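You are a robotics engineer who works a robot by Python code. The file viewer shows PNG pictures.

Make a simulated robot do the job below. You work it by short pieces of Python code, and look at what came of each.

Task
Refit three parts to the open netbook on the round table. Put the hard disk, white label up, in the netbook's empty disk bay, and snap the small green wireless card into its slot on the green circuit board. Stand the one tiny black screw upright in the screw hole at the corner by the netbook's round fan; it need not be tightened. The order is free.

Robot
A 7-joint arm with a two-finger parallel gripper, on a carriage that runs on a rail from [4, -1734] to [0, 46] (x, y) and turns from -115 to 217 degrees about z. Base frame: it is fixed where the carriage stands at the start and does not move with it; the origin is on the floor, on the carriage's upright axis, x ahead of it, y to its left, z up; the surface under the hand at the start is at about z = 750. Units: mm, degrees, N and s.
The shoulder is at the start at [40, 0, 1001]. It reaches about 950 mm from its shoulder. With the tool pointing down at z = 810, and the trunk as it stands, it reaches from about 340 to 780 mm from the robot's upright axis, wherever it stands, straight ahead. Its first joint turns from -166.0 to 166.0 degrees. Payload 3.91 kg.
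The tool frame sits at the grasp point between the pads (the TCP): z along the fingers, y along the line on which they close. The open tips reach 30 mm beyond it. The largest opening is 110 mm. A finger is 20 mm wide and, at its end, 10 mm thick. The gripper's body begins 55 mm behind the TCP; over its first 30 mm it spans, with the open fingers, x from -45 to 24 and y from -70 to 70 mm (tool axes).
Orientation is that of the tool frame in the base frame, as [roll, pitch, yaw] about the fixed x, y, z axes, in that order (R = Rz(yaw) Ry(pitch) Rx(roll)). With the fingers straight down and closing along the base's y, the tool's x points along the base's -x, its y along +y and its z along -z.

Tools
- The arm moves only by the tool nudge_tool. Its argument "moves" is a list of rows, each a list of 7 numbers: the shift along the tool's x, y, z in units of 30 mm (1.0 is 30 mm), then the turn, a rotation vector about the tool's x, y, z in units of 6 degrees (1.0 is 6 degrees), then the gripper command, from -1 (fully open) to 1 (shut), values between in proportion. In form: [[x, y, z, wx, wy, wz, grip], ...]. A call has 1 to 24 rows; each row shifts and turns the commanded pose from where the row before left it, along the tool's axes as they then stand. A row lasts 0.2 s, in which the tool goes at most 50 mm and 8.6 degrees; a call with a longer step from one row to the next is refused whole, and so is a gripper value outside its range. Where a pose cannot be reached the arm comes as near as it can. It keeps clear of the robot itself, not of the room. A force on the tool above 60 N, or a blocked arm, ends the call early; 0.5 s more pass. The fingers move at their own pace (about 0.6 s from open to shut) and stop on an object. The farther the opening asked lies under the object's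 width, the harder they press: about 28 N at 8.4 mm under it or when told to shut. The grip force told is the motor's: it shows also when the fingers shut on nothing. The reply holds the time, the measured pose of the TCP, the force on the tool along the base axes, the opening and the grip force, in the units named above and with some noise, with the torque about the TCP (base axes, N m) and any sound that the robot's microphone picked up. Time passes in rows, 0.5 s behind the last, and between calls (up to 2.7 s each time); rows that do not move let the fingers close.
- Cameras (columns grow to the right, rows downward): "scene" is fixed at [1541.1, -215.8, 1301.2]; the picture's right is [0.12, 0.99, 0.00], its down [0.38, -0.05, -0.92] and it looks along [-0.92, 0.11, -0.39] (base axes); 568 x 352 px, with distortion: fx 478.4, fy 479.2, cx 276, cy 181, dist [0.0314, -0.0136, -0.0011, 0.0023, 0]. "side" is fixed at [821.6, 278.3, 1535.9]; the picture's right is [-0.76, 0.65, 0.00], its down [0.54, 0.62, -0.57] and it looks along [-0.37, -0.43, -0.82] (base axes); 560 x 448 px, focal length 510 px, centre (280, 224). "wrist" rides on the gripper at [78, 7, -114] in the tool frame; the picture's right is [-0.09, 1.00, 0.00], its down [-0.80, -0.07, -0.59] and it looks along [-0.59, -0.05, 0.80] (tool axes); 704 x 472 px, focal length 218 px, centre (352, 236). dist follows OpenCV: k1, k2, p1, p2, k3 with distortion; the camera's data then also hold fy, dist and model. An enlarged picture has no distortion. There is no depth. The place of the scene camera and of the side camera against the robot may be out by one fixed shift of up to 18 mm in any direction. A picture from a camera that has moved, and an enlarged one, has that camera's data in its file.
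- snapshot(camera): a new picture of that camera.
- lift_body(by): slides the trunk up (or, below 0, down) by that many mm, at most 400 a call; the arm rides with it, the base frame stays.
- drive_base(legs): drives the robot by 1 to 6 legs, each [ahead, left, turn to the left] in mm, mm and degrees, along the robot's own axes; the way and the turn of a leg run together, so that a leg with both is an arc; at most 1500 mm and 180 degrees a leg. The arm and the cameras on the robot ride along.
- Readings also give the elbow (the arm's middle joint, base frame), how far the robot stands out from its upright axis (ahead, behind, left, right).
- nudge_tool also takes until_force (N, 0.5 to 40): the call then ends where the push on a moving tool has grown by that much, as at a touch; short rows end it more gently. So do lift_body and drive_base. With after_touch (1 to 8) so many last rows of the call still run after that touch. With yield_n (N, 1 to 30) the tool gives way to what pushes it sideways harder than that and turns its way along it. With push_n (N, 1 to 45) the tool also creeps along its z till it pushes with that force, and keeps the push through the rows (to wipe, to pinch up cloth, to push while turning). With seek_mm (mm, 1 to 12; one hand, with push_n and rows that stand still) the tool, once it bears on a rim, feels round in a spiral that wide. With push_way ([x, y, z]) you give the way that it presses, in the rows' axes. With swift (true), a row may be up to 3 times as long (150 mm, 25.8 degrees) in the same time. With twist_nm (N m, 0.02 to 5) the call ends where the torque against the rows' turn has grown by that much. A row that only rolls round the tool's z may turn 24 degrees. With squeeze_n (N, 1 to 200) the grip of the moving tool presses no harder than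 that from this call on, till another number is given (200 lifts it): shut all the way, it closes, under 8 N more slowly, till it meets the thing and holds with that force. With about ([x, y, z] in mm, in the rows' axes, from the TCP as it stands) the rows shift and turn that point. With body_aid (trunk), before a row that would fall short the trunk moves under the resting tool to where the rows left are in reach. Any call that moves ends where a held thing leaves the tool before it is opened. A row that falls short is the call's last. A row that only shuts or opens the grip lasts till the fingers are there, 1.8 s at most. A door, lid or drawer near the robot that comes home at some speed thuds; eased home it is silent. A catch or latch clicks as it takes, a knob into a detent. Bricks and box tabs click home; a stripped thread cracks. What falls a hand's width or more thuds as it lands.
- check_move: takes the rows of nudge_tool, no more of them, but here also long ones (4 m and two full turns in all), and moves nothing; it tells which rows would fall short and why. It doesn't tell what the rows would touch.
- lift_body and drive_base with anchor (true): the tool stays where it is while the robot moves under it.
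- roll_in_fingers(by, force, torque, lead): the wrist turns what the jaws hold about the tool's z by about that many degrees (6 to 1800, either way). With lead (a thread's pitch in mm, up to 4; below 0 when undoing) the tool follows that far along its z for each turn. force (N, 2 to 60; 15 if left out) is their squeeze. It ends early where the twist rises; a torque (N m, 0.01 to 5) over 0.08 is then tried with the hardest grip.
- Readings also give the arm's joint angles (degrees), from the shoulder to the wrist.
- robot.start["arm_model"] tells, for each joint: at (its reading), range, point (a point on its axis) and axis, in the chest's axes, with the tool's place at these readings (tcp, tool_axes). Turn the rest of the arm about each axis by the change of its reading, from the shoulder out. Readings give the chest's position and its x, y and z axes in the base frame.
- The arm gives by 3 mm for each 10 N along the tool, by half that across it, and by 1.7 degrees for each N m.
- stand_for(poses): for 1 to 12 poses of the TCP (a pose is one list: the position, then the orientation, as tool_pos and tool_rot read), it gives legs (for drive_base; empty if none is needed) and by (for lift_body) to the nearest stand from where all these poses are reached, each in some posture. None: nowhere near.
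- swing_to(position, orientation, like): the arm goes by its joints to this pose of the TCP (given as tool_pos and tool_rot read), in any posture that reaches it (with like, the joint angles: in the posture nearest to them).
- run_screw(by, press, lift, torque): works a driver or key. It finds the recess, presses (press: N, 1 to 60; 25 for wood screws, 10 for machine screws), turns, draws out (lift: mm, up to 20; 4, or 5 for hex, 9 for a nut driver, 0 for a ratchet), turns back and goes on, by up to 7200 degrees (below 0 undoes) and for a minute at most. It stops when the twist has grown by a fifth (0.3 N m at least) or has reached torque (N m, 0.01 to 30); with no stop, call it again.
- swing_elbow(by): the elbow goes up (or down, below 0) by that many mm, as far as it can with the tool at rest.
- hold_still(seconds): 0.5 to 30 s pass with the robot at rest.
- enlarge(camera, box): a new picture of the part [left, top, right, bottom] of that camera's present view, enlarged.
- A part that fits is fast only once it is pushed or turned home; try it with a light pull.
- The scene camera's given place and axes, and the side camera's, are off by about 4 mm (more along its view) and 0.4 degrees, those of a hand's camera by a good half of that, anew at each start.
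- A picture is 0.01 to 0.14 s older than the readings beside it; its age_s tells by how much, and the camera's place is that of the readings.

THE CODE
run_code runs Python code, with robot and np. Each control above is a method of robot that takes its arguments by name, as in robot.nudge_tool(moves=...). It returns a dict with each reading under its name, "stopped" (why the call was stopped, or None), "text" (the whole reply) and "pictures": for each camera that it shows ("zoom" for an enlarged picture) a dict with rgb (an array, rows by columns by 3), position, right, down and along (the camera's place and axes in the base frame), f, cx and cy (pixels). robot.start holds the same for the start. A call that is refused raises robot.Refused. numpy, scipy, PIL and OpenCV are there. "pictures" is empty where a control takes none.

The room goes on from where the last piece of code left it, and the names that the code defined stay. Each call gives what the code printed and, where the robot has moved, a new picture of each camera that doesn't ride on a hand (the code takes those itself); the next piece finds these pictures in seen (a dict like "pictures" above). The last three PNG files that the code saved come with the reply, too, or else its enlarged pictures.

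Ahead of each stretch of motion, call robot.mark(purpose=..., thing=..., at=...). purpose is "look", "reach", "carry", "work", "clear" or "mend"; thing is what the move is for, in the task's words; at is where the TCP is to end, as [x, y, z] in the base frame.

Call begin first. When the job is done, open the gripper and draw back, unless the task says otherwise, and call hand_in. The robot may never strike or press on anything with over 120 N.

Request:
begin()

```text
The code runs in /workdir/runs/start0.
clock: 0.0
tool_pos: [523.9, -35.5, 1075.5]
tool_rot: [179.9, 0.0, 179.9]
wrist_force: [-0.2, -0.3, 0.1]
wrist_torque: [-0.02, 0.0, 0.02]
grip_width: 109.9
grasp_force: 0.1
joint angles: [6.2, 14.5, 2.4, 94.0, -0.6, 71.6, -3.6]
elbow: [170.8, -13.0, 1357.9]
trunk travel left (down, up): [-446.0, 144.0]
robot x, y, heading: [-0.0, -1.1, -0.1]
stands out: [569.0, 209.0, 256.0, 1944.0]
chest position: [1.0, -0.5, 1001.1]
chest axes: [[1.0, 0.0, 0.0], [0.0, 1.0, 0.0], [0.0, 0.0, 1.0]]
at 0 s; pictures: scene, side
```

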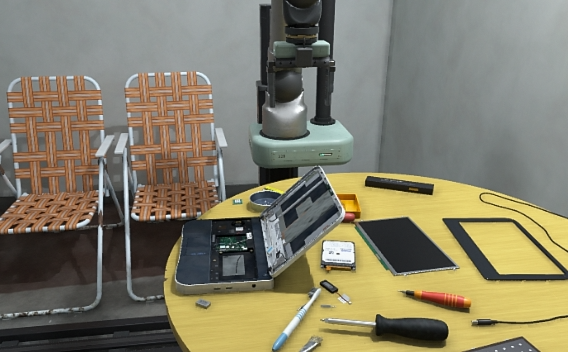

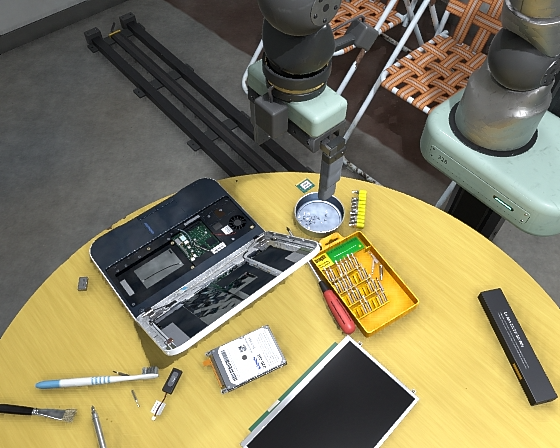

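```python
print(robot.start.keys())
print(robot.start['arm_model'])
from PIL import Image
def sv(p,name,scale=1):
    im=Image.fromarray(p['rgb'])
    if scale!=1: im=im.resize((int(im.width*scale),int(im.height*scale)),Image.LANCZOS)
    im.save(name)
r=robot.enlarge(camera='side',box=[85,170,285,330]); z1=r['pictures']['zoom']; print({k:v for k,v in z1.items() if k!='rgb'},z1['rgb'].shape); sv(z1,'a.png')
r=robot.enlarge(camera='side',box=[280,165,380,245]); z2=r['pictures']['zoom']; sv(z2,'b.png')
r=robot.snapshot(camera='wrist'); w0=r['pictures']['wrist']; sv(w0,'c.png'); print({k:v for k,v in w0.items() if k!='rgb'})
print(r['text'])
```

```text
dict_keys(['stopped', 'text', 'clock', 'tool_pos', 'tool_rot', 'wrist_force', 'wrist_torque', 'grip_width', 'grasp_force', 'joint angles', 'elbow', 'trunk travel left (down, up)', 'robot x, y, heading', 'stands out', 'chest position', 'chest axes', 'pictures', 'arm_model'])
{'at': [6.2, 14.47, 2.44, 93.97, -0.63, 71.56, -3.64], 'range': [[-164.0, 164.0], [-84.0, 118.0], [-147.0, 147.0], [2.0, 147.0], [-164.0, 164.0], [-115.0, 115.0], [-172.0, 172.0]], 'point': [[40.0, 0.0, -160.0], [40.0, 0.0, 0.0], [68.3, -3.1, 110.4], [171.0, -12.6, 358.5], [291.9, -20.7, 357.9], [523.7, -35.4, 280.6], [523.7, -35.4, 210.6]], 'axis': [[0.0, 0.0, -1.0], [0.1079, 0.9942, 0.0], [0.2485, -0.027, 0.9683], [0.0668, 0.9977, 0.0107], [0.9468, -0.06, -0.3161], [0.0634, 0.998, 0.0003], [0.0002, 0.0003, -1.0]], 'slides': [False, False, False, False, False, False, False], 'tcp': [523.7, -35.3, 75.6], 'tool_axes': [[-1.0, -0.0001, -0.0002], [-0.0001, 1.0, 0.0003], [0.0002, 0.0003, -1.0]]}
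{'position': array([ 821.6,  278.3, 1535.9]), 'right': array([-0.7578,  0.6525,  0.    ]), 'down': array([ 0.5359,  0.6224, -0.5704]), 'along': array([-0.3722, -0.4323, -0.8214]), 'f': 1429.4, 'cx': 546.0, 'cy': 151.2, 'age_s': 0.111} (448, 560, 3)
{'position': array([ 447.2,  -28.4, 1189.2]), 'right': array([0.087 , 0.9962, 0.0014]), 'down': array([ 0.8015, -0.0709,  0.5938]), 'along': array([ 0.5916, -0.0506, -0.8046]), 'f': 217.7, 'cx': 352.0, 'cy': 236.0, 'age_s': 0.109}
taken
at 0 s; pictures: a.png, b.png, c.png
```

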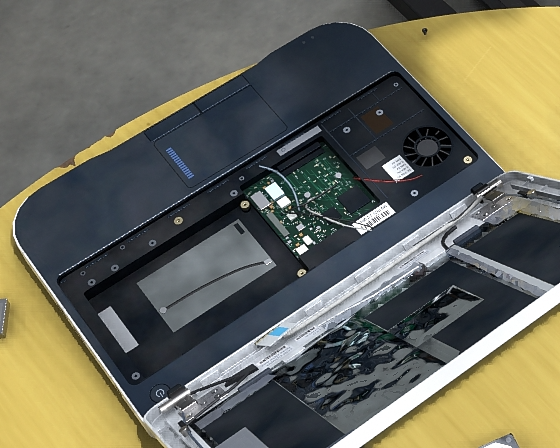

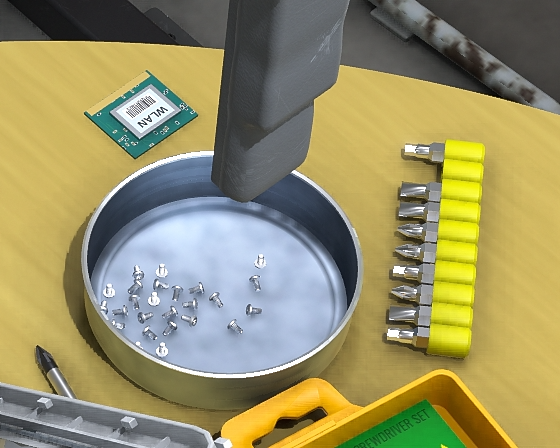

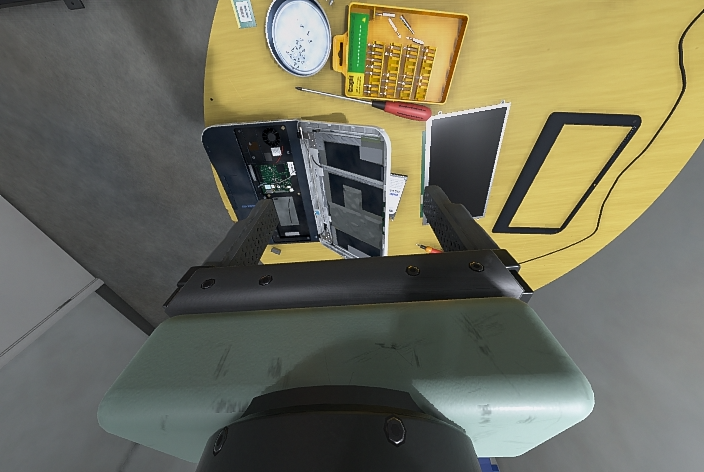

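```python
def Z(cam,box,name):
    r=robot.enlarge(camera=cam,box=box); z=r['pictures']['zoom']; sv(z,name); return z
s_screw=Z('side',[217,165,257,197],'a.png')
s_board=Z('side',[160,205,260,285],'b.png')
s_bay=Z('side',[100,230,200,310],'c.png')
```

```text
at 0 s; pictures: a.png, b.png, c.png
```

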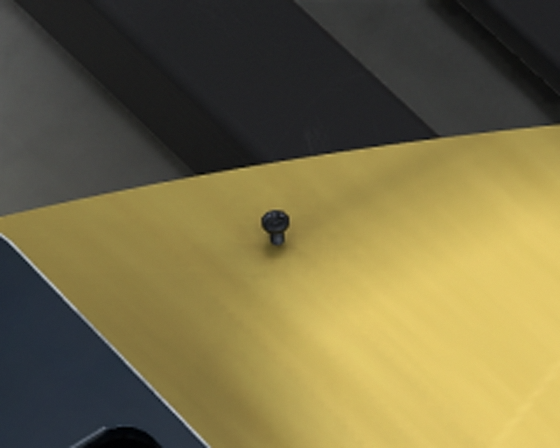

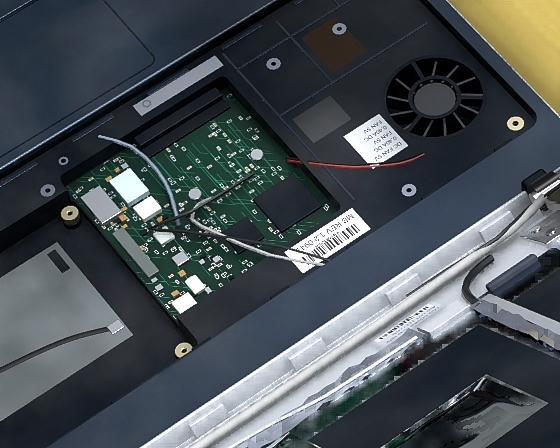

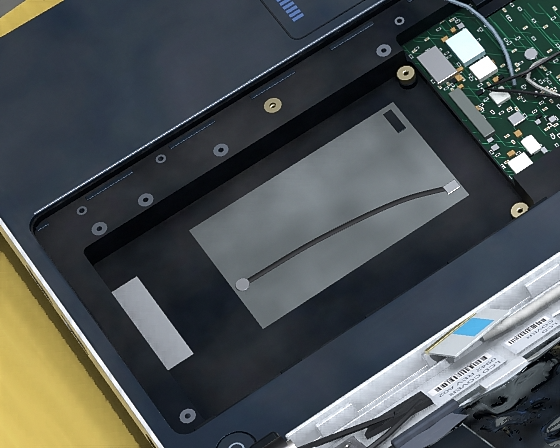

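```python
w_board=Z('wrist',[220,115,330,200],'a.png')
w_screw=Z('wrist',[190,0,310,115],'b.png')
s_disk=Z('side',[195,315,295,395],'c.png')
```

```text
at 0 s; pictures: a.png, b.png, c.png
```

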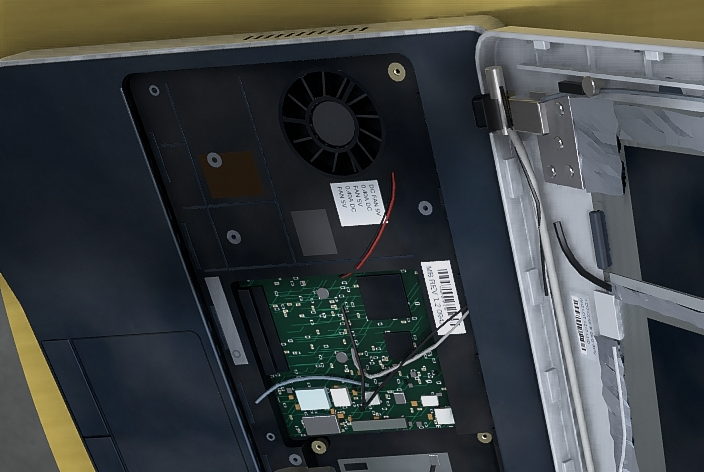

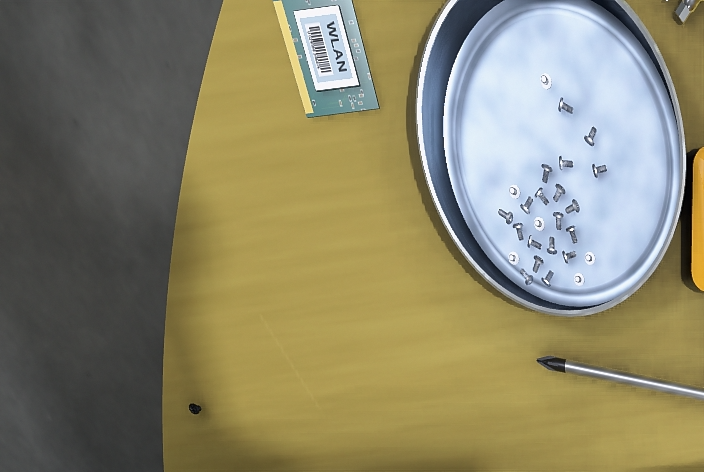

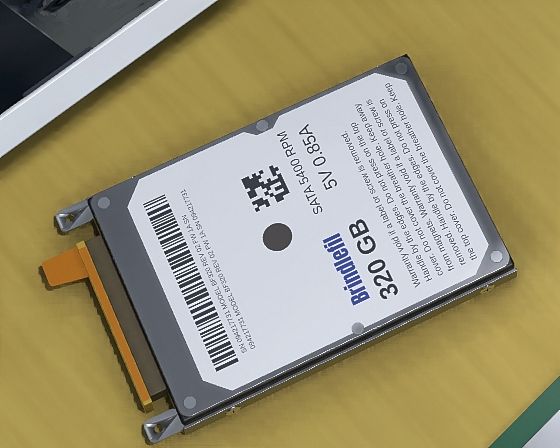

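```python
c_net=Z('scene',[170,205,310,300],'a.png')
c_disk=Z('scene',[295,225,385,285],'b.png')
c_card=Z('scene',[190,180,280,236],'c.png')
```

```text
at 0 s; pictures: a.png, b.png, c.png
```

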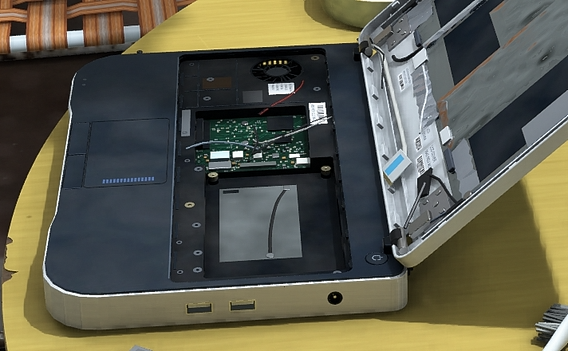

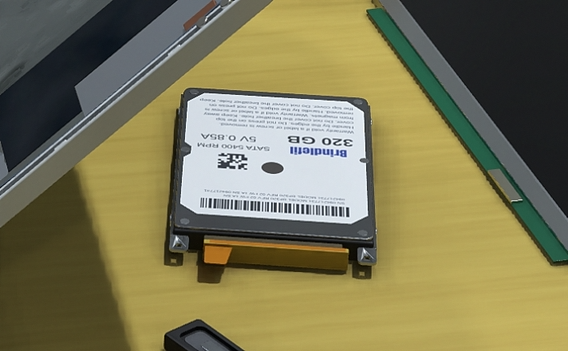

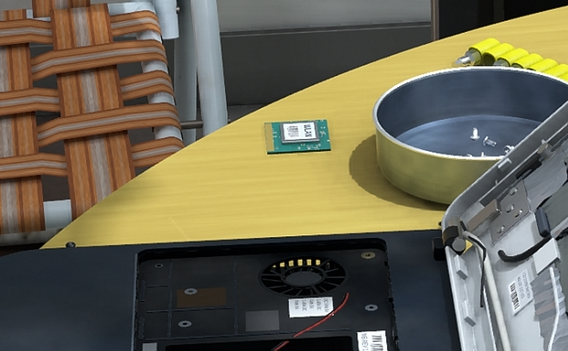

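```python
def ray(p,u,v):
    d=np.array(p['along'])+np.array(p['right'])*(u-p['cx'])/p['f']+np.array(p['down'])*(v-p['cy'])/p['f']
    return np.array(p['position'],float),d/np.linalg.norm(d)
def tri(*obs):
    A=np.zeros((3,3));b=np.zeros(3);rs=[]
    for p,u,v in obs:
        o,d=ray(p,u,v);M=np.eye(3)-np.outer(d,d);A+=M;b+=M@o;rs.append((o,M))
    x=np.linalg.solve(A,b)
    return x.round(1),[round(float(np.linalg.norm(M@(x-o))),2) for o,M in rs]
def onz(p,u,v,z):
    o,d=ray(p,u,v);return (o+d*(z-o[2])/d[2])
def proj(p,X):
    d=np.array(X,float)-p['position'];w=d@p['along']
    return np.array([p['cx']+p['f']*(d@p['right'])/w,p['cy']+p['f']*(d@p['down'])/w])
np.set_printoptions(suppress=True,precision=2,linewidth=150)
print('hole',tri((s_board,515,123.5),(w_board,396.5,71.5)),tri((s_board,515,123.5),(c_card,368,255)),tri((w_board,396.5,71.5),(c_card,368,255)))
print('boss1',tri((s_board,69.5,213),(w_board,319,447)),tri((s_board,69.5,213),(c_net,212.5,175.5)),tri((w_board,319,447),(c_net,212.5,175.5)))
print('boss2',tri((s_board,183,350.5),(w_board,485,437.5)),tri((s_board,183,350.5),(c_net,325.5,170)),tri((w_board,485,437.5),(c_net,325.5,170)))
print('screw',tri((s_screw,275.5,219),(w_screw,194,408)),tri((s_screw,275.5,219),(c_card,71,244)))
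print('card corner',tri((z2,135,158),(w_screw,380,108)),tri((z2,135,158),(c_card,331,149)))
print('card corner',tri((z2,85,113),(w_screw,306,118)),tri((z2,85,113),(c_card,267,152)))
for a,b in [((89,199),(169,224)),((182,422),(377,238)),((409,54),(183,88)),((515,263),(371,97))]:
    print('disk',tri((s_disk,*a),(c_disk,*b)))
```

```text
hole (array([ 512.6, -158.9,  758. ]), [0.76, 0.76]) (array([ 516.6, -154.7,  768.9]), [1.06, 1.06]) (array([ 511. , -155.4,  766.8]), [0.17, 0.17])
boss1 (array([ 642.6, -228.1,  753.2]), [1.11, 1.11]) (array([ 644.8, -223.7,  763.2]), [0.66, 0.66]) (array([ 639. , -224. ,  760.1]), [0.21, 0.21])
boss2 (array([ 644.3, -161.9,  753.4]), [1.08, 1.08]) (array([ 646.5, -158.2,  763.1]), [0.6, 0.6]) (array([ 640.7, -158.6,  760.1]), [0.22, 0.22])
screw (array([ 459.7, -274.2,  744.5]), [0.77, 0.77]) (array([ 463.6, -269.4,  754. ]), [0.81, 0.81])
card corner (array([ 376.3, -165. ,  740.3]), [0.51, 0.51]) (array([ 381.3, -161.3,  750.2]), [1.21, 1.21])
card corner (array([ 376.2, -192.5,  740.1]), [0.08, 0.08]) (array([ 380.7, -188.3,  749.9]), [1.49, 1.49])
disk (array([710.5, -18.6, 760.9]), [2.07, 2.07])
disk (array([729.5,  50.1, 762.6]), [0.6, 0.6])
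disk (array([614. ,   6.8, 759.7]), [1.49, 1.49])
disk (array([632.7,  75.2, 762. ]), [0.68, 0.68])
at 0 s; pictures: none, as the robot has not moved
```

```python
c_lid=Z('scene',[240,155,380,290],'a.png')
s_lid=Z('side',[120,205,340,381],'b.png')
c_bay=Z('scene',[205,240,275,285],'c.png')
for n in 'abc':
    im=Image.open(n+'.png'); im.resize((im.width*2,im.height*2),Image.LANCZOS).save(n+'.png')
```

```text
at 0 s; pictures: a.png, b.png, c.png
```

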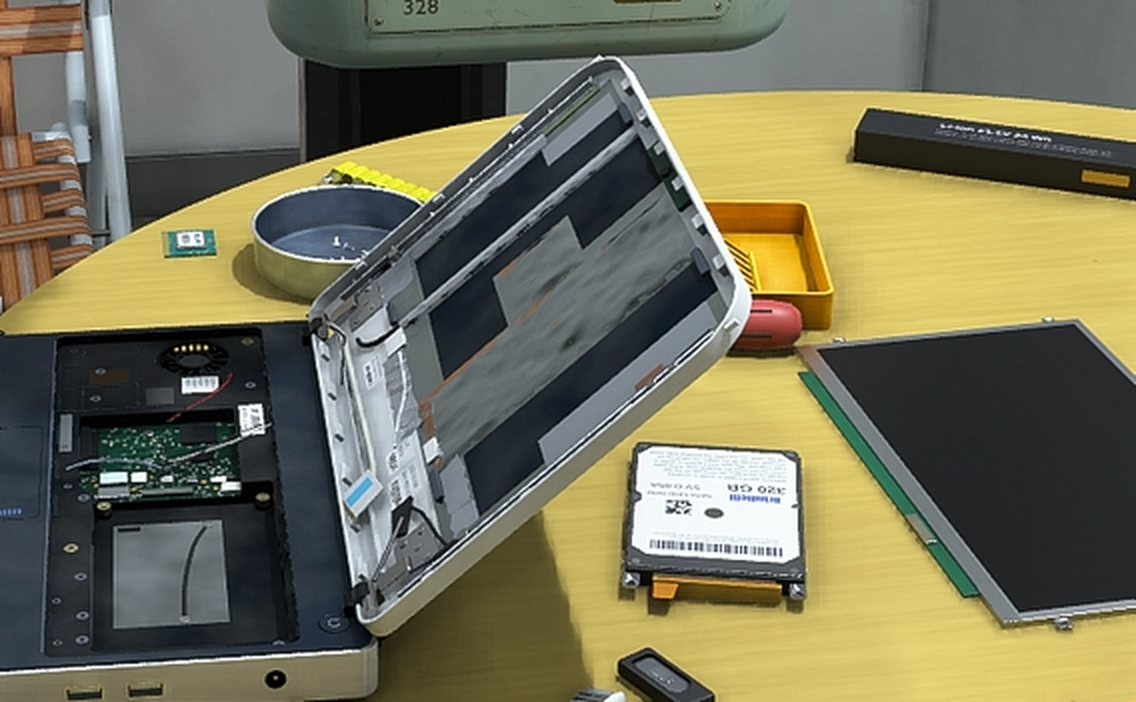

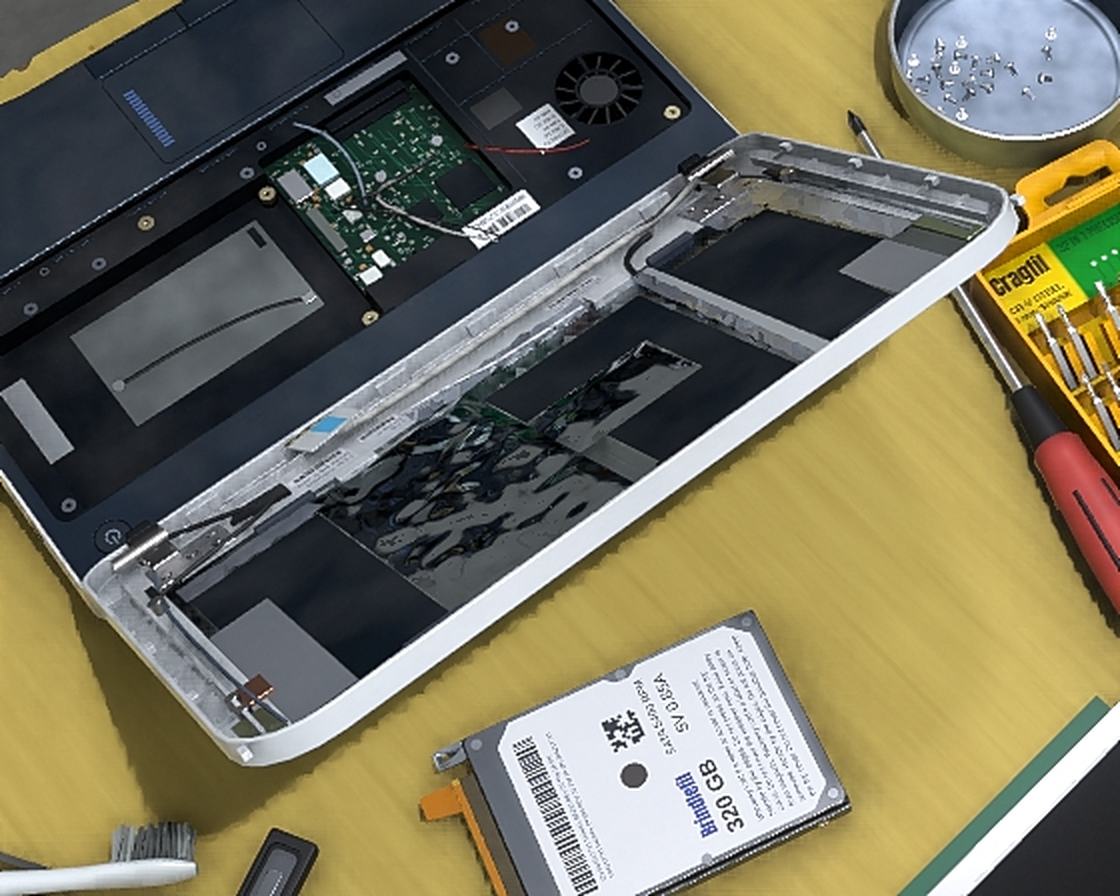

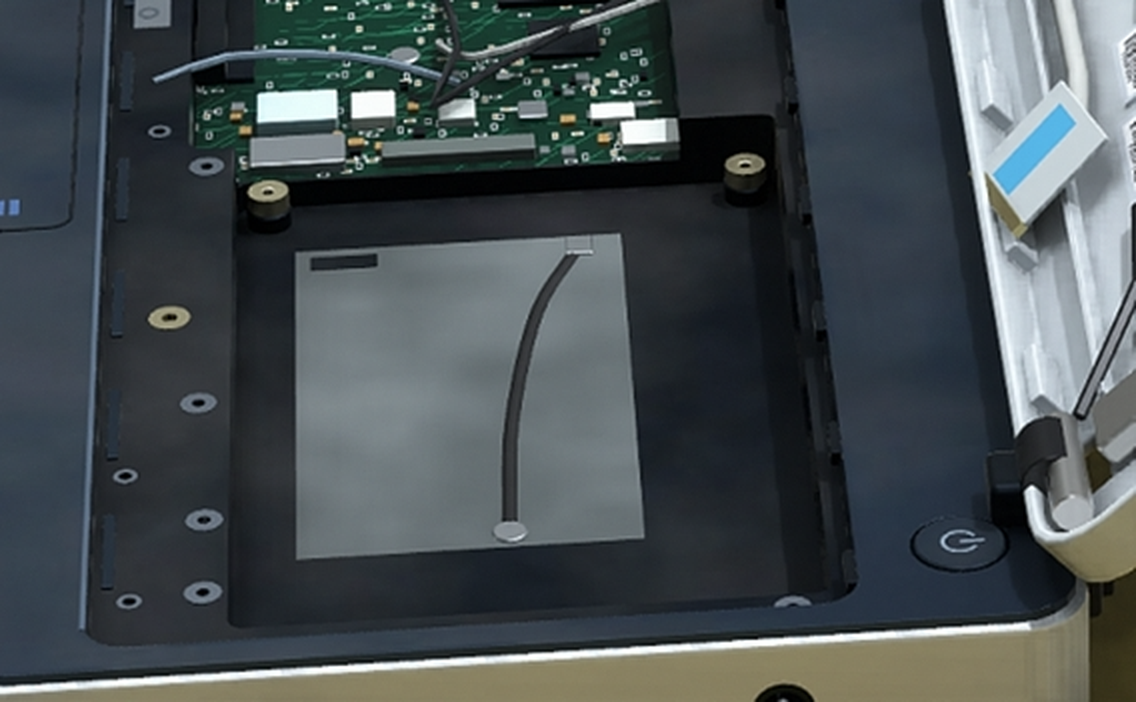

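```python
w_lid=Z('wrist',[230,110,470,270],'a.png')
w_bay=Z('wrist',[240,180,340,250],'b.png')
s_hand=Z('side',[220,20,400,210],'c.png')
for n in 'abc':
    im=Image.open(n+'.png'); im.resize((im.width*2,im.height*2),Image.LANCZOS).save(n+'.png')
```

```text
at 0 s; pictures: a.png, b.png, c.png
```

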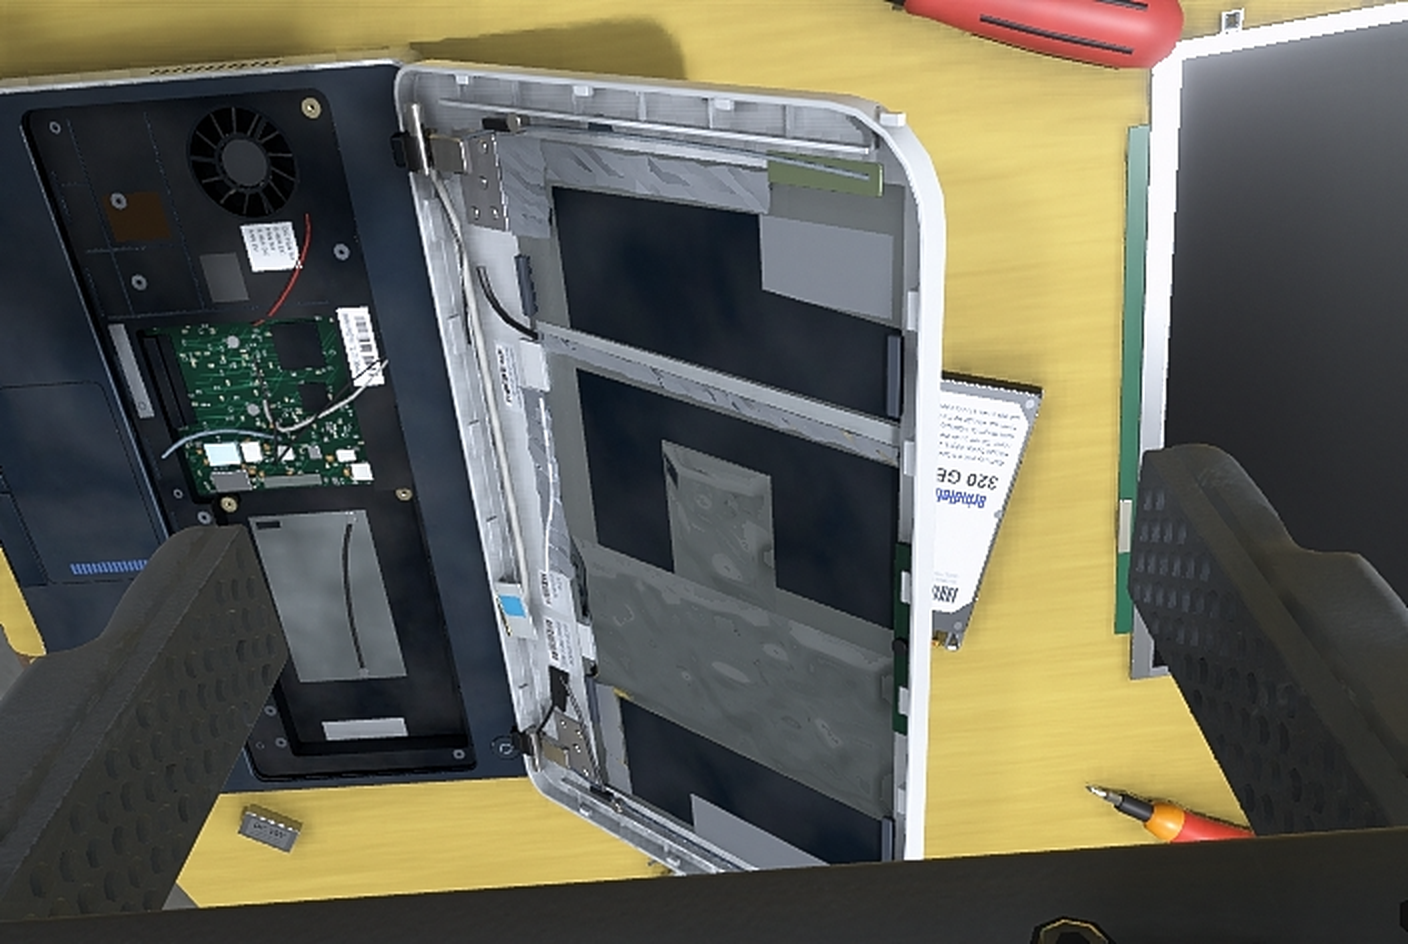

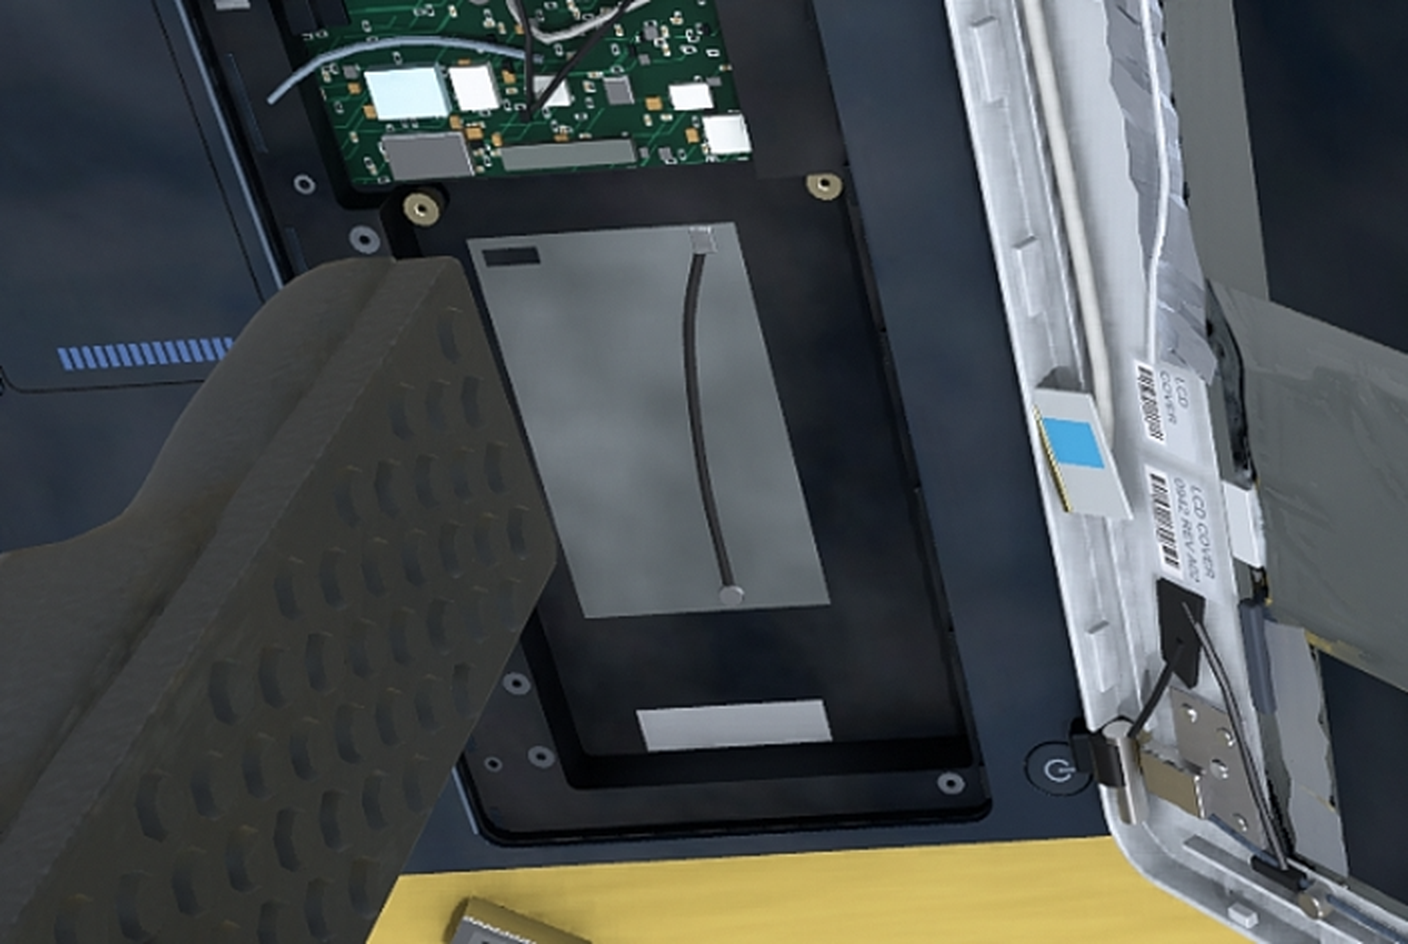

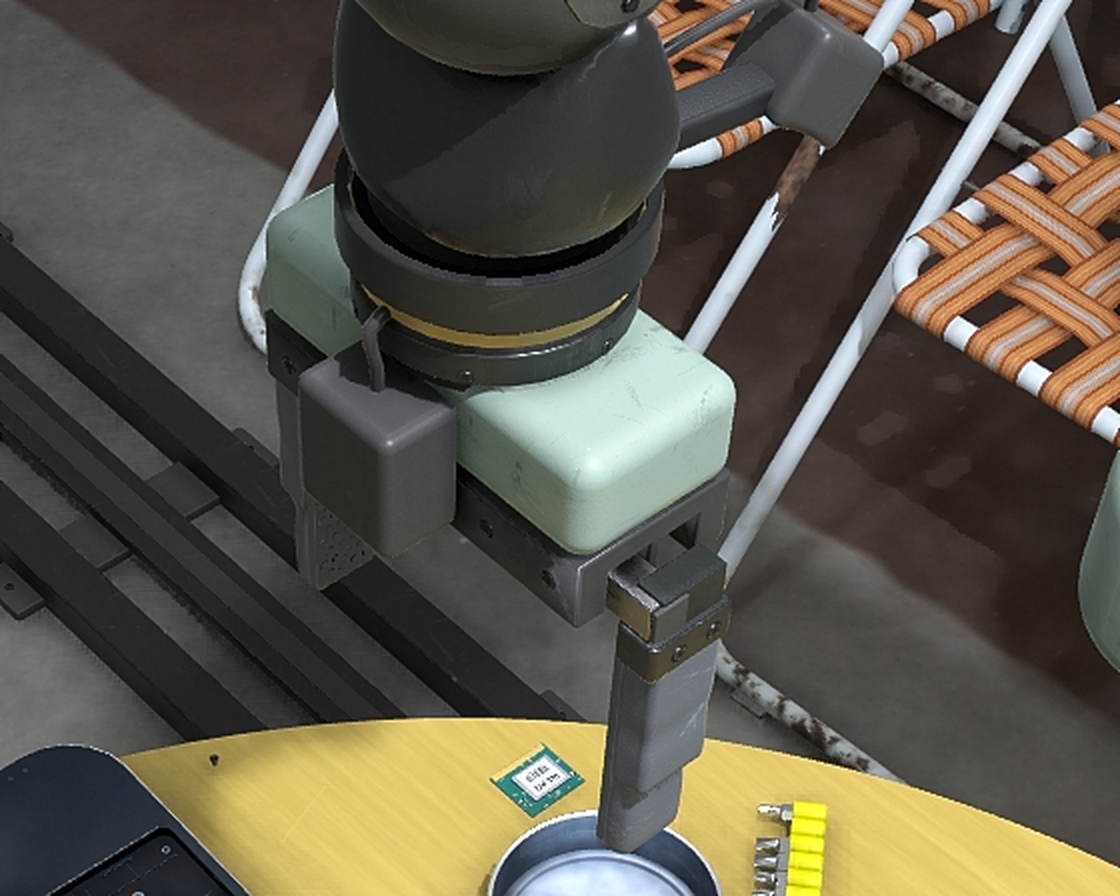

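```python
from scipy.spatial.transform import Rotation as Rot
from scipy.optimize import least_squares
for n,p in list(globals().items()):
    if isinstance(p,dict) and 'rgb' in p:
        if n.startswith('s_') or n in('z1','z2'): p['cam']='side'
        elif n.startswith('c_'): p['cam']='scene'
        elif n.startswith('w'): p['cam']='wrist'; p['st']=0
OBS={}
def add(name,*obs):
    OBS.setdefault(name,[]).extend(obs)
add('hole',(s_board,515,123.5),(w_board,396.5,71.5),(c_card,368,255))
add('boss1',(s_board,69.5,213),(w_bay,421/2,208/2),(c_bay,268/2,191/2))
add('boss2',(s_board,183,350.5),(w_bay,825/2,184/2),(c_bay,745/2,164/2))
add('ra',(s_board,47.5,190),(w_bay,364/2,239/2),(c_bay,206/2,166/2))
add('rb',(s_board,63.5,160.5),(w_bay,304/2,184/2),(c_bay,159/2,131/2))
add('rc',(s_bay,99,229),(w_bay,541/2,756/2),(c_bay,202/2,592/2))
add('rd',(s_bay,145.5,200),(w_bay,516/2,683/2),(c_bay,204/2,520/2))
add('re',(s_bay,187.5,415.5),(w_bay,951/2,783/2),(c_bay,792/2,604/2))
add('rbrass',(s_bay,273,105),(c_bay,169/2,317/2))
add('f1',(s_bay,394,102),(w_bay,467/2,239/2),(c_bay,295/2,252/2))
add('f2',(s_bay,469,195),(w_bay,735/2,222/2),(c_bay,621/2,234/2))
add('f3',(s_bay,263,329),(w_bay,830/2,603/2),(c_bay,644/2,538/2))
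add('f4',(s_bay,189.5,231),(w_bay,584/2,618/2),(c_bay,296/2,559/2))
add('power',(w_bay,1058/2,769/2),(c_bay,959/2,542/2),(s_lid,113/2,537/2))
add('screw',(s_screw,275.5,219),(w_screw,194,408),(c_card,71,244))
add('card1',(z2,135,158),(w_screw,380,108),(c_card,331,149))
add('card2',(z2,85,113),(w_screw,306,118),(c_card,267,152))
add('card3',(z2,148,70),(c_card,264.5,123))
add('card4',(z2,198.5,114),(c_card,327,120))
add('d1',(s_disk,497,257),(c_disk,362,102),(w_lid,515,202.5))
add('d2',(s_disk,189,403),(c_disk,362,233))
add('d3',(s_disk,103,203),(c_disk,184,221))
add('d4',(s_disk,401,68),(c_disk,192,93))
add('dhub',(s_disk,277,236),(c_disk,272,168))
add('rf',(s_board,408.5,190),(w_board,425,208),(c_card,371.5,307))
add('rg',(s_board,274,63.5),(w_board,234,237),(c_card,185,324))
add('rh',(s_board,339,28.5),(w_board,214,159.5),(c_card,191,291))
add('fan',(s_board,434,99),(w_board,334,123),(c_card,302,277))
CORR={'side':np.zeros(6),'scene':np.zeros(6),'wrist':np.zeros(6),'common':np.zeros(3)}
STC={}
def cpic(p,C=None,S=None):
    C=C or CORR; S=STC if S is None else S
    c=C[p['cam']]
    R=np.array([p['right'],p['down'],p['along']]).T
    pos=np.array(p['position'],float)+R@c[:3]
    if p['cam']!='wrist': pos=pos+C['common']
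    R2=R@Rot.from_rotvec(np.radians(c[3:])).as_matrix()
    if p['cam']=='wrist' and p.get('st') in S:
        s=S[p['st']]; pos=pos+s[:3]; R2=Rot.from_rotvec(np.radians(s[3:])).as_matrix()@R2
    q=dict(p); q.update(position=pos,right=R2[:,0],down=R2[:,1],along=R2[:,2]); return q
PTS={}
def BA(extra=None,verbose=True):
    names=[n for n in OBS if len(OBS[n])>=2]
    sts=sorted({o[0]['st'] for n in names for o in OBS[n] if o[0]['cam']=='wrist'})
    x0=np.concatenate([CORR['side'],CORR['scene'],CORR['wrist'],CORR['common']]+[STC.get(s,np.zeros(6)) for s in sts]+[PTS[n] if n in PTS else tri(*[(cpic(o[0]),o[1],o[2]) for o in OBS[n]])[0] for n in names])
    k=21+6*len(sts)
    def un(x):
        C={'side':x[:6],'scene':x[6:12],'wrist':x[12:18],'common':x[18:21]}
        S={s:x[21+6*i:27+6*i] for i,s in enumerate(sts)}
        P={n:x[k+3*i:k+3+3*i] for i,n in enumerate(names)}
        return C,S,P
    def res(x,rep=False):
        C,S,P=un(x);out=[];cache={}
        for n in names:
            for p,u,v in OBS[n]:
                if id(p) not in cache: cache[id(p)]=cpic(p,C,S)
                e=proj(cache[id(p)],P[n])-[u,v]; out.extend(e/0.8)
                if rep and np.linalg.norm(e)>1.8: print('  big',n,p['cam'],p.get('st'),e)
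        for c in('side','scene'): out.extend(C[c]/[3,3,6,.4,.4,.4])
        out.extend(C['wrist']/[2,2,2,.25,.25,.25]); out.extend(C['common']/9)
        for s in sts: out.extend(S[s]/[.2,.2,.2,.05,.05,.05])
        if extra: out.extend(extra(C,S,P))
        return np.array(out)
    r=least_squares(res,x0,loss='soft_l1',f_scale=2)
    C,S,P=un(r.x);CORR.update(C);STC.update(S);PTS.update(P)
    cov=np.linalg.inv(r.jac.T@r.jac); sd=np.sqrt(np.diag(cov))
    if verbose:
        res(r.x,True); print('cost',r.cost,{k_:v.round(2) for k_,v in C.items()}); print('wrist sd',sd[12:18])
        for i,n in enumerate(names): print(n,P[n],sd[k+3*i:k+3+3*i])
BA()
```

```text
big d1 scene None [-1.98 -0.72]
cost 16.01754117152443 {'side': array([ 0.38, -0.55,  1.82,  0.05, -0.05, -0.1 ]), 'scene': array([ 0.39,  0.58, -0.82, -0.16, -0.09,  0.22]), 'wrist': array([-0.01,  0.24, -0.1 ,  0.  ,  0.01,  0.15]), 'common': array([-2.66,  0.42, -4.7 ])}
wrist sd [1.96 1.97 1.96 0.19 0.19 0.19]
hole [ 511.94 -156.98  759.94] [2.52 2.67 3.86]
boss1 [ 640.87 -225.72  755.11] [2.82 2.85 3.78]
boss2 [ 642.56 -159.95  755.25] [2.79 2.69 3.76]
ra [ 642.72 -233.91  760.87] [2.82 2.87 3.75]
rb [ 632.48 -240.23  760.83] [2.79 2.89 3.76]
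rc [ 745.81 -235.37  761.36] [3.17 2.9  3.73]
rd [ 729.64 -235.04  761.26] [3.11 2.89 3.73]
re [ 758.38 -162.78  761.71] [3.2  2.74 3.69]
rbrass [ 680.9  -239.13  761.03] [2.95 2.89 3.75]
f1 [ 648.97 -222.26  750.09] [2.85 2.85 3.81]
f2 [ 650.16 -177.74  750.08] [2.83 2.74 3.79]
f3 [ 724.8  -179.36  750.48] [3.09 2.77 3.77]
f4 [ 723.8  -223.79  750.5 ] [3.1  2.88 3.78]
power [ 753.85 -141.49  765.96] [3.18 2.7  3.67]
screw [ 459.22 -272.08  745.65] [2.62 3.05 4.04]
card1 [ 376.11 -163.65  741.08] [2.68 2.78 4.21]
card2 [ 376.15 -190.86  741.26] [2.7  2.85 4.21]
card3 [ 345.37 -190.84  740.71] [2.79 2.89 4.26]
card4 [ 345.66 -163.84  740.84] [2.77 2.82 4.26]
d1 [630.63  69.18 751.6 ] [2.79 2.67 3.85]
d2 [720.46  45.18 751.75] [3.09 2.67 3.81]
d3 [704.71 -15.46 751.79] [3.01 2.62 3.78]
d4 [614.29   7.46 750.39] [2.73 2.59 3.87]
dhub [673.35  24.11 751.54] [2.91 2.63 3.83]
rf [ 554.46 -158.76  760.44] [2.57 2.67 3.81]
rg [ 557.91 -227.57  760.29] [2.62 2.85 3.82]
rh [ 532.66 -225.12  760.27] [2.58 2.85 3.84]
fan [ 525.51 -182.51  759.02] [2.55 2.73 3.85]
at 0 s; pictures: none, as the robot has not moved
```

```python
import cv2
def ortho(p,z,x0,x1,y0,y1,s=6,grid=10,gamma=1.0):
    # picture: right = +y, down = +x
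    q=cpic(p)
    xs=x0+(np.arange(int((x1-x0)*s))+.5)/s; ys=y0+(np.arange(int((y1-y0)*s))+.5)/s
    X,Y=np.meshgrid(xs,ys,indexing='ij'); D=np.stack([X,Y,np.full_like(X,z)],-1)-q['position']
    w=D@q['along']; U=q['cx']+q['f']*(D@q['right'])/w-.5; V=q['cy']+q['f']*(D@q['down'])/w-.5
    im=cv2.remap(p['rgb'],U.astype(np.float32),V.astype(np.float32),cv2.INTER_CUBIC)
    im=(255*(im/255.)**gamma).astype(np.uint8)
    if grid:
        ov=im.copy()
        for x in np.arange(np.ceil(x0/grid)*grid,x1,grid):
            cv2.line(ov,(0,int((x-x0)*s)),(im.shape[1],int((x-x0)*s)),(255,0,255),1)
        for y in np.arange(np.ceil(y0/grid)*grid,y1,grid):
            cv2.line(ov,(int((y-y0)*s),0),(int((y-y0)*s),im.shape[0]),(255,0,255),1)
        im=cv2.addWeighted(im,.75,ov,.25,0)
        for x in np.arange(np.ceil(x0/grid)*grid,x1,grid): cv2.putText(im,'%g'%x,(0,int((x-x0)*s)),0,.4,(255,80,80),1)
        for y in np.arange(np.ceil(y0/grid)*grid,y1,grid): cv2.putText(im,'%g'%y,(int((y-y0)*s),10),0,.4,(255,80,80),1)
    return im
def save(im,n): Image.fromarray(im).save(n)
save(np.hstack([ortho(p,761,625,775,-255,-135,5,gamma=.55) for p in(s_bay,w_bay,c_bay)]),'a.png')
save(np.hstack([ortho(p,751.5,600,750,-35,85,6,gamma=.8) for p in(s_disk,c_disk)]),'b.png')
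save(np.hstack([ortho(p,756,555,650,-255,-155,6,gamma=.55) for p in(s_board,w_board,c_net)]),'c.png')
for a,b,c in [((1018/2,200/2),(890/2,120/2),(597/2,58/2)),((243/2,752/2),None,(730/2,327/2))]:
    o=[(cpic(s_lid),*a),(cpic(c_lid),*c)]
    if b:o.append((cpic(w_lid),*b))
    print('lid tab',tri(*o))
```

```text
lid tab (array([505.9,   5.4, 889.5]), [0.8, 0.48, 0.55])
lid tab (array([771. ,  -0.5, 889.4]), [0.15, 0.15])
at 0 s; pictures: a.png, b.png, c.png
```

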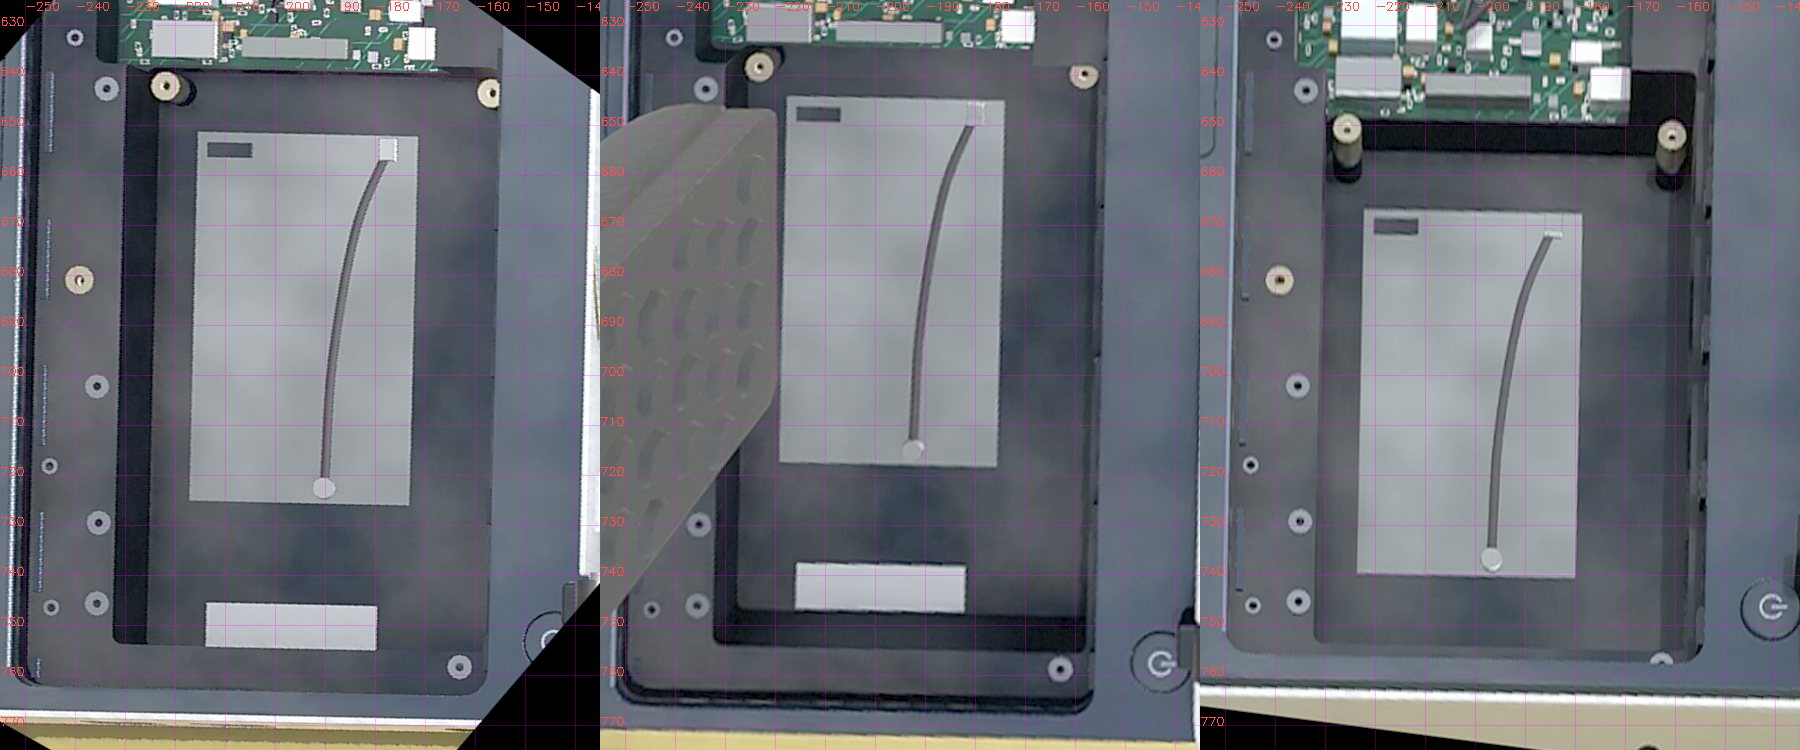

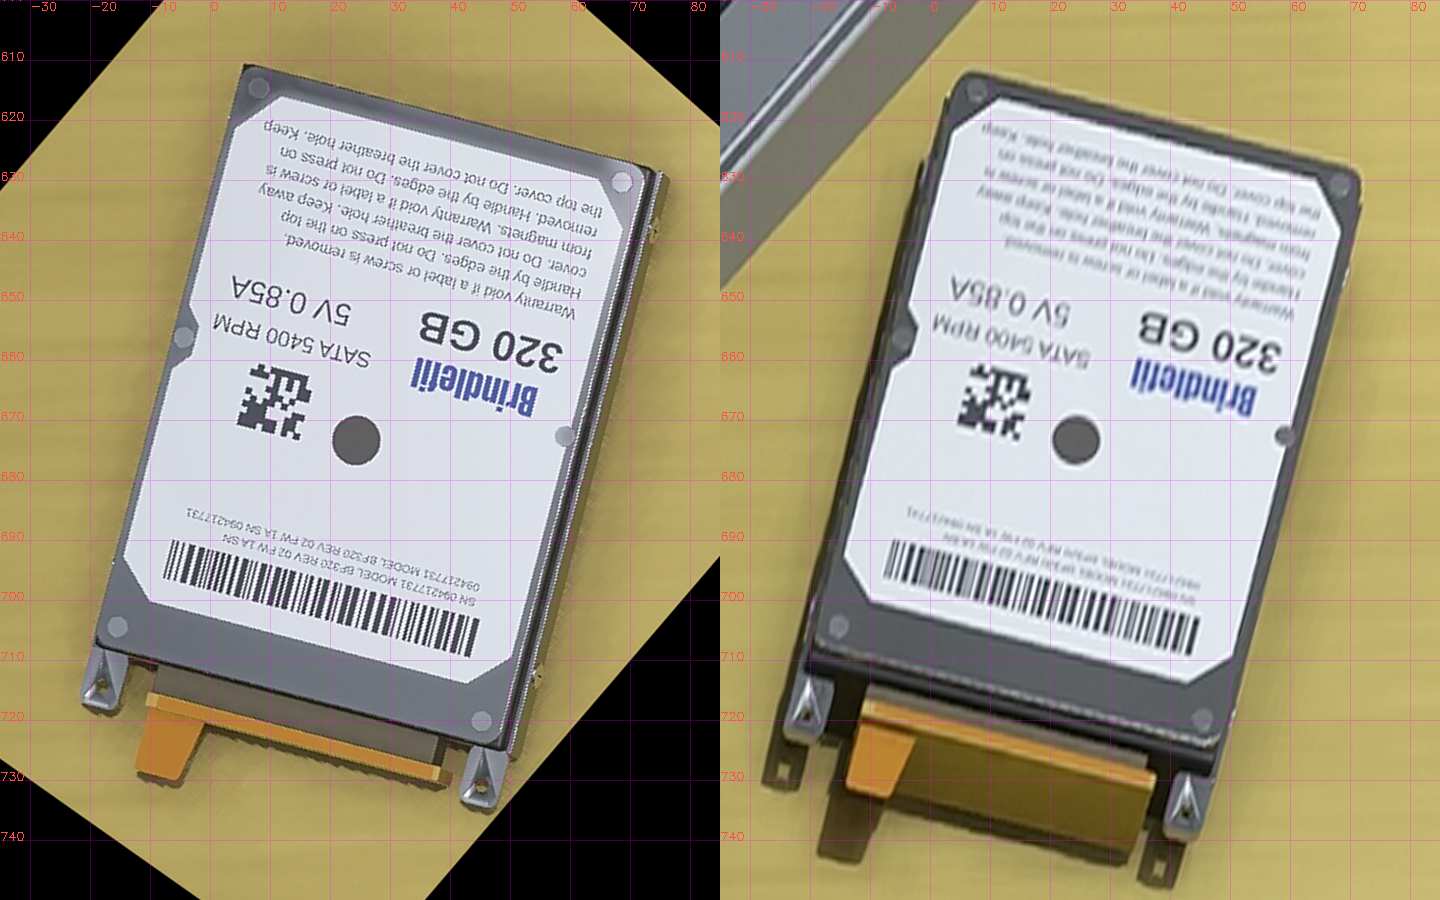

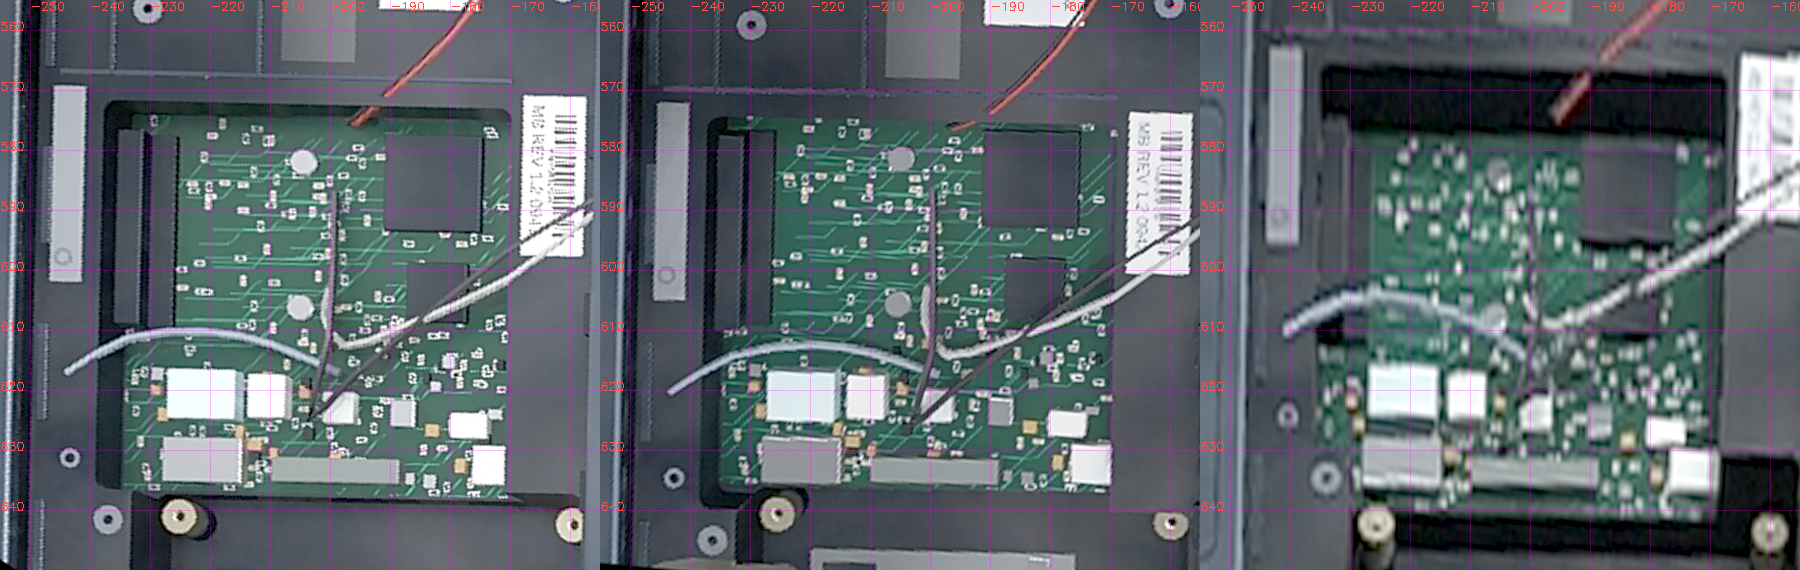

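```python
def Z(cam,box,name=None,scale=1,gamma=1):
    r=robot.enlarge(camera=cam,box=[int(round(b)) for b in box]); z=r['pictures']['zoom']; z['cam']=cam
    if cam=='wrist': z['st']=ST
    if name:
        im=Image.fromarray((255*(z['rgb']/255.)**gamma).astype(np.uint8))
        if scale!=1: im=im.resize((int(im.width*scale),int(im.height*scale)),Image.LANCZOS)
        im.save(name)
    return z
ST=0
c_hand=Z('scene',[220,0,390,150],'a.png',2,.6)
s_slot=Z('side',[175,214,220,250],'b.png',2,.5)
w_slot=Z('wrist',[250,158,290,185],'c.png',1.6,.5)
print(c_hand['rgb'].shape,c_hand['f'])
```

```text
(351, 568, 3) 1127.1
at 0 s; pictures: a.png, b.png, c.png
```

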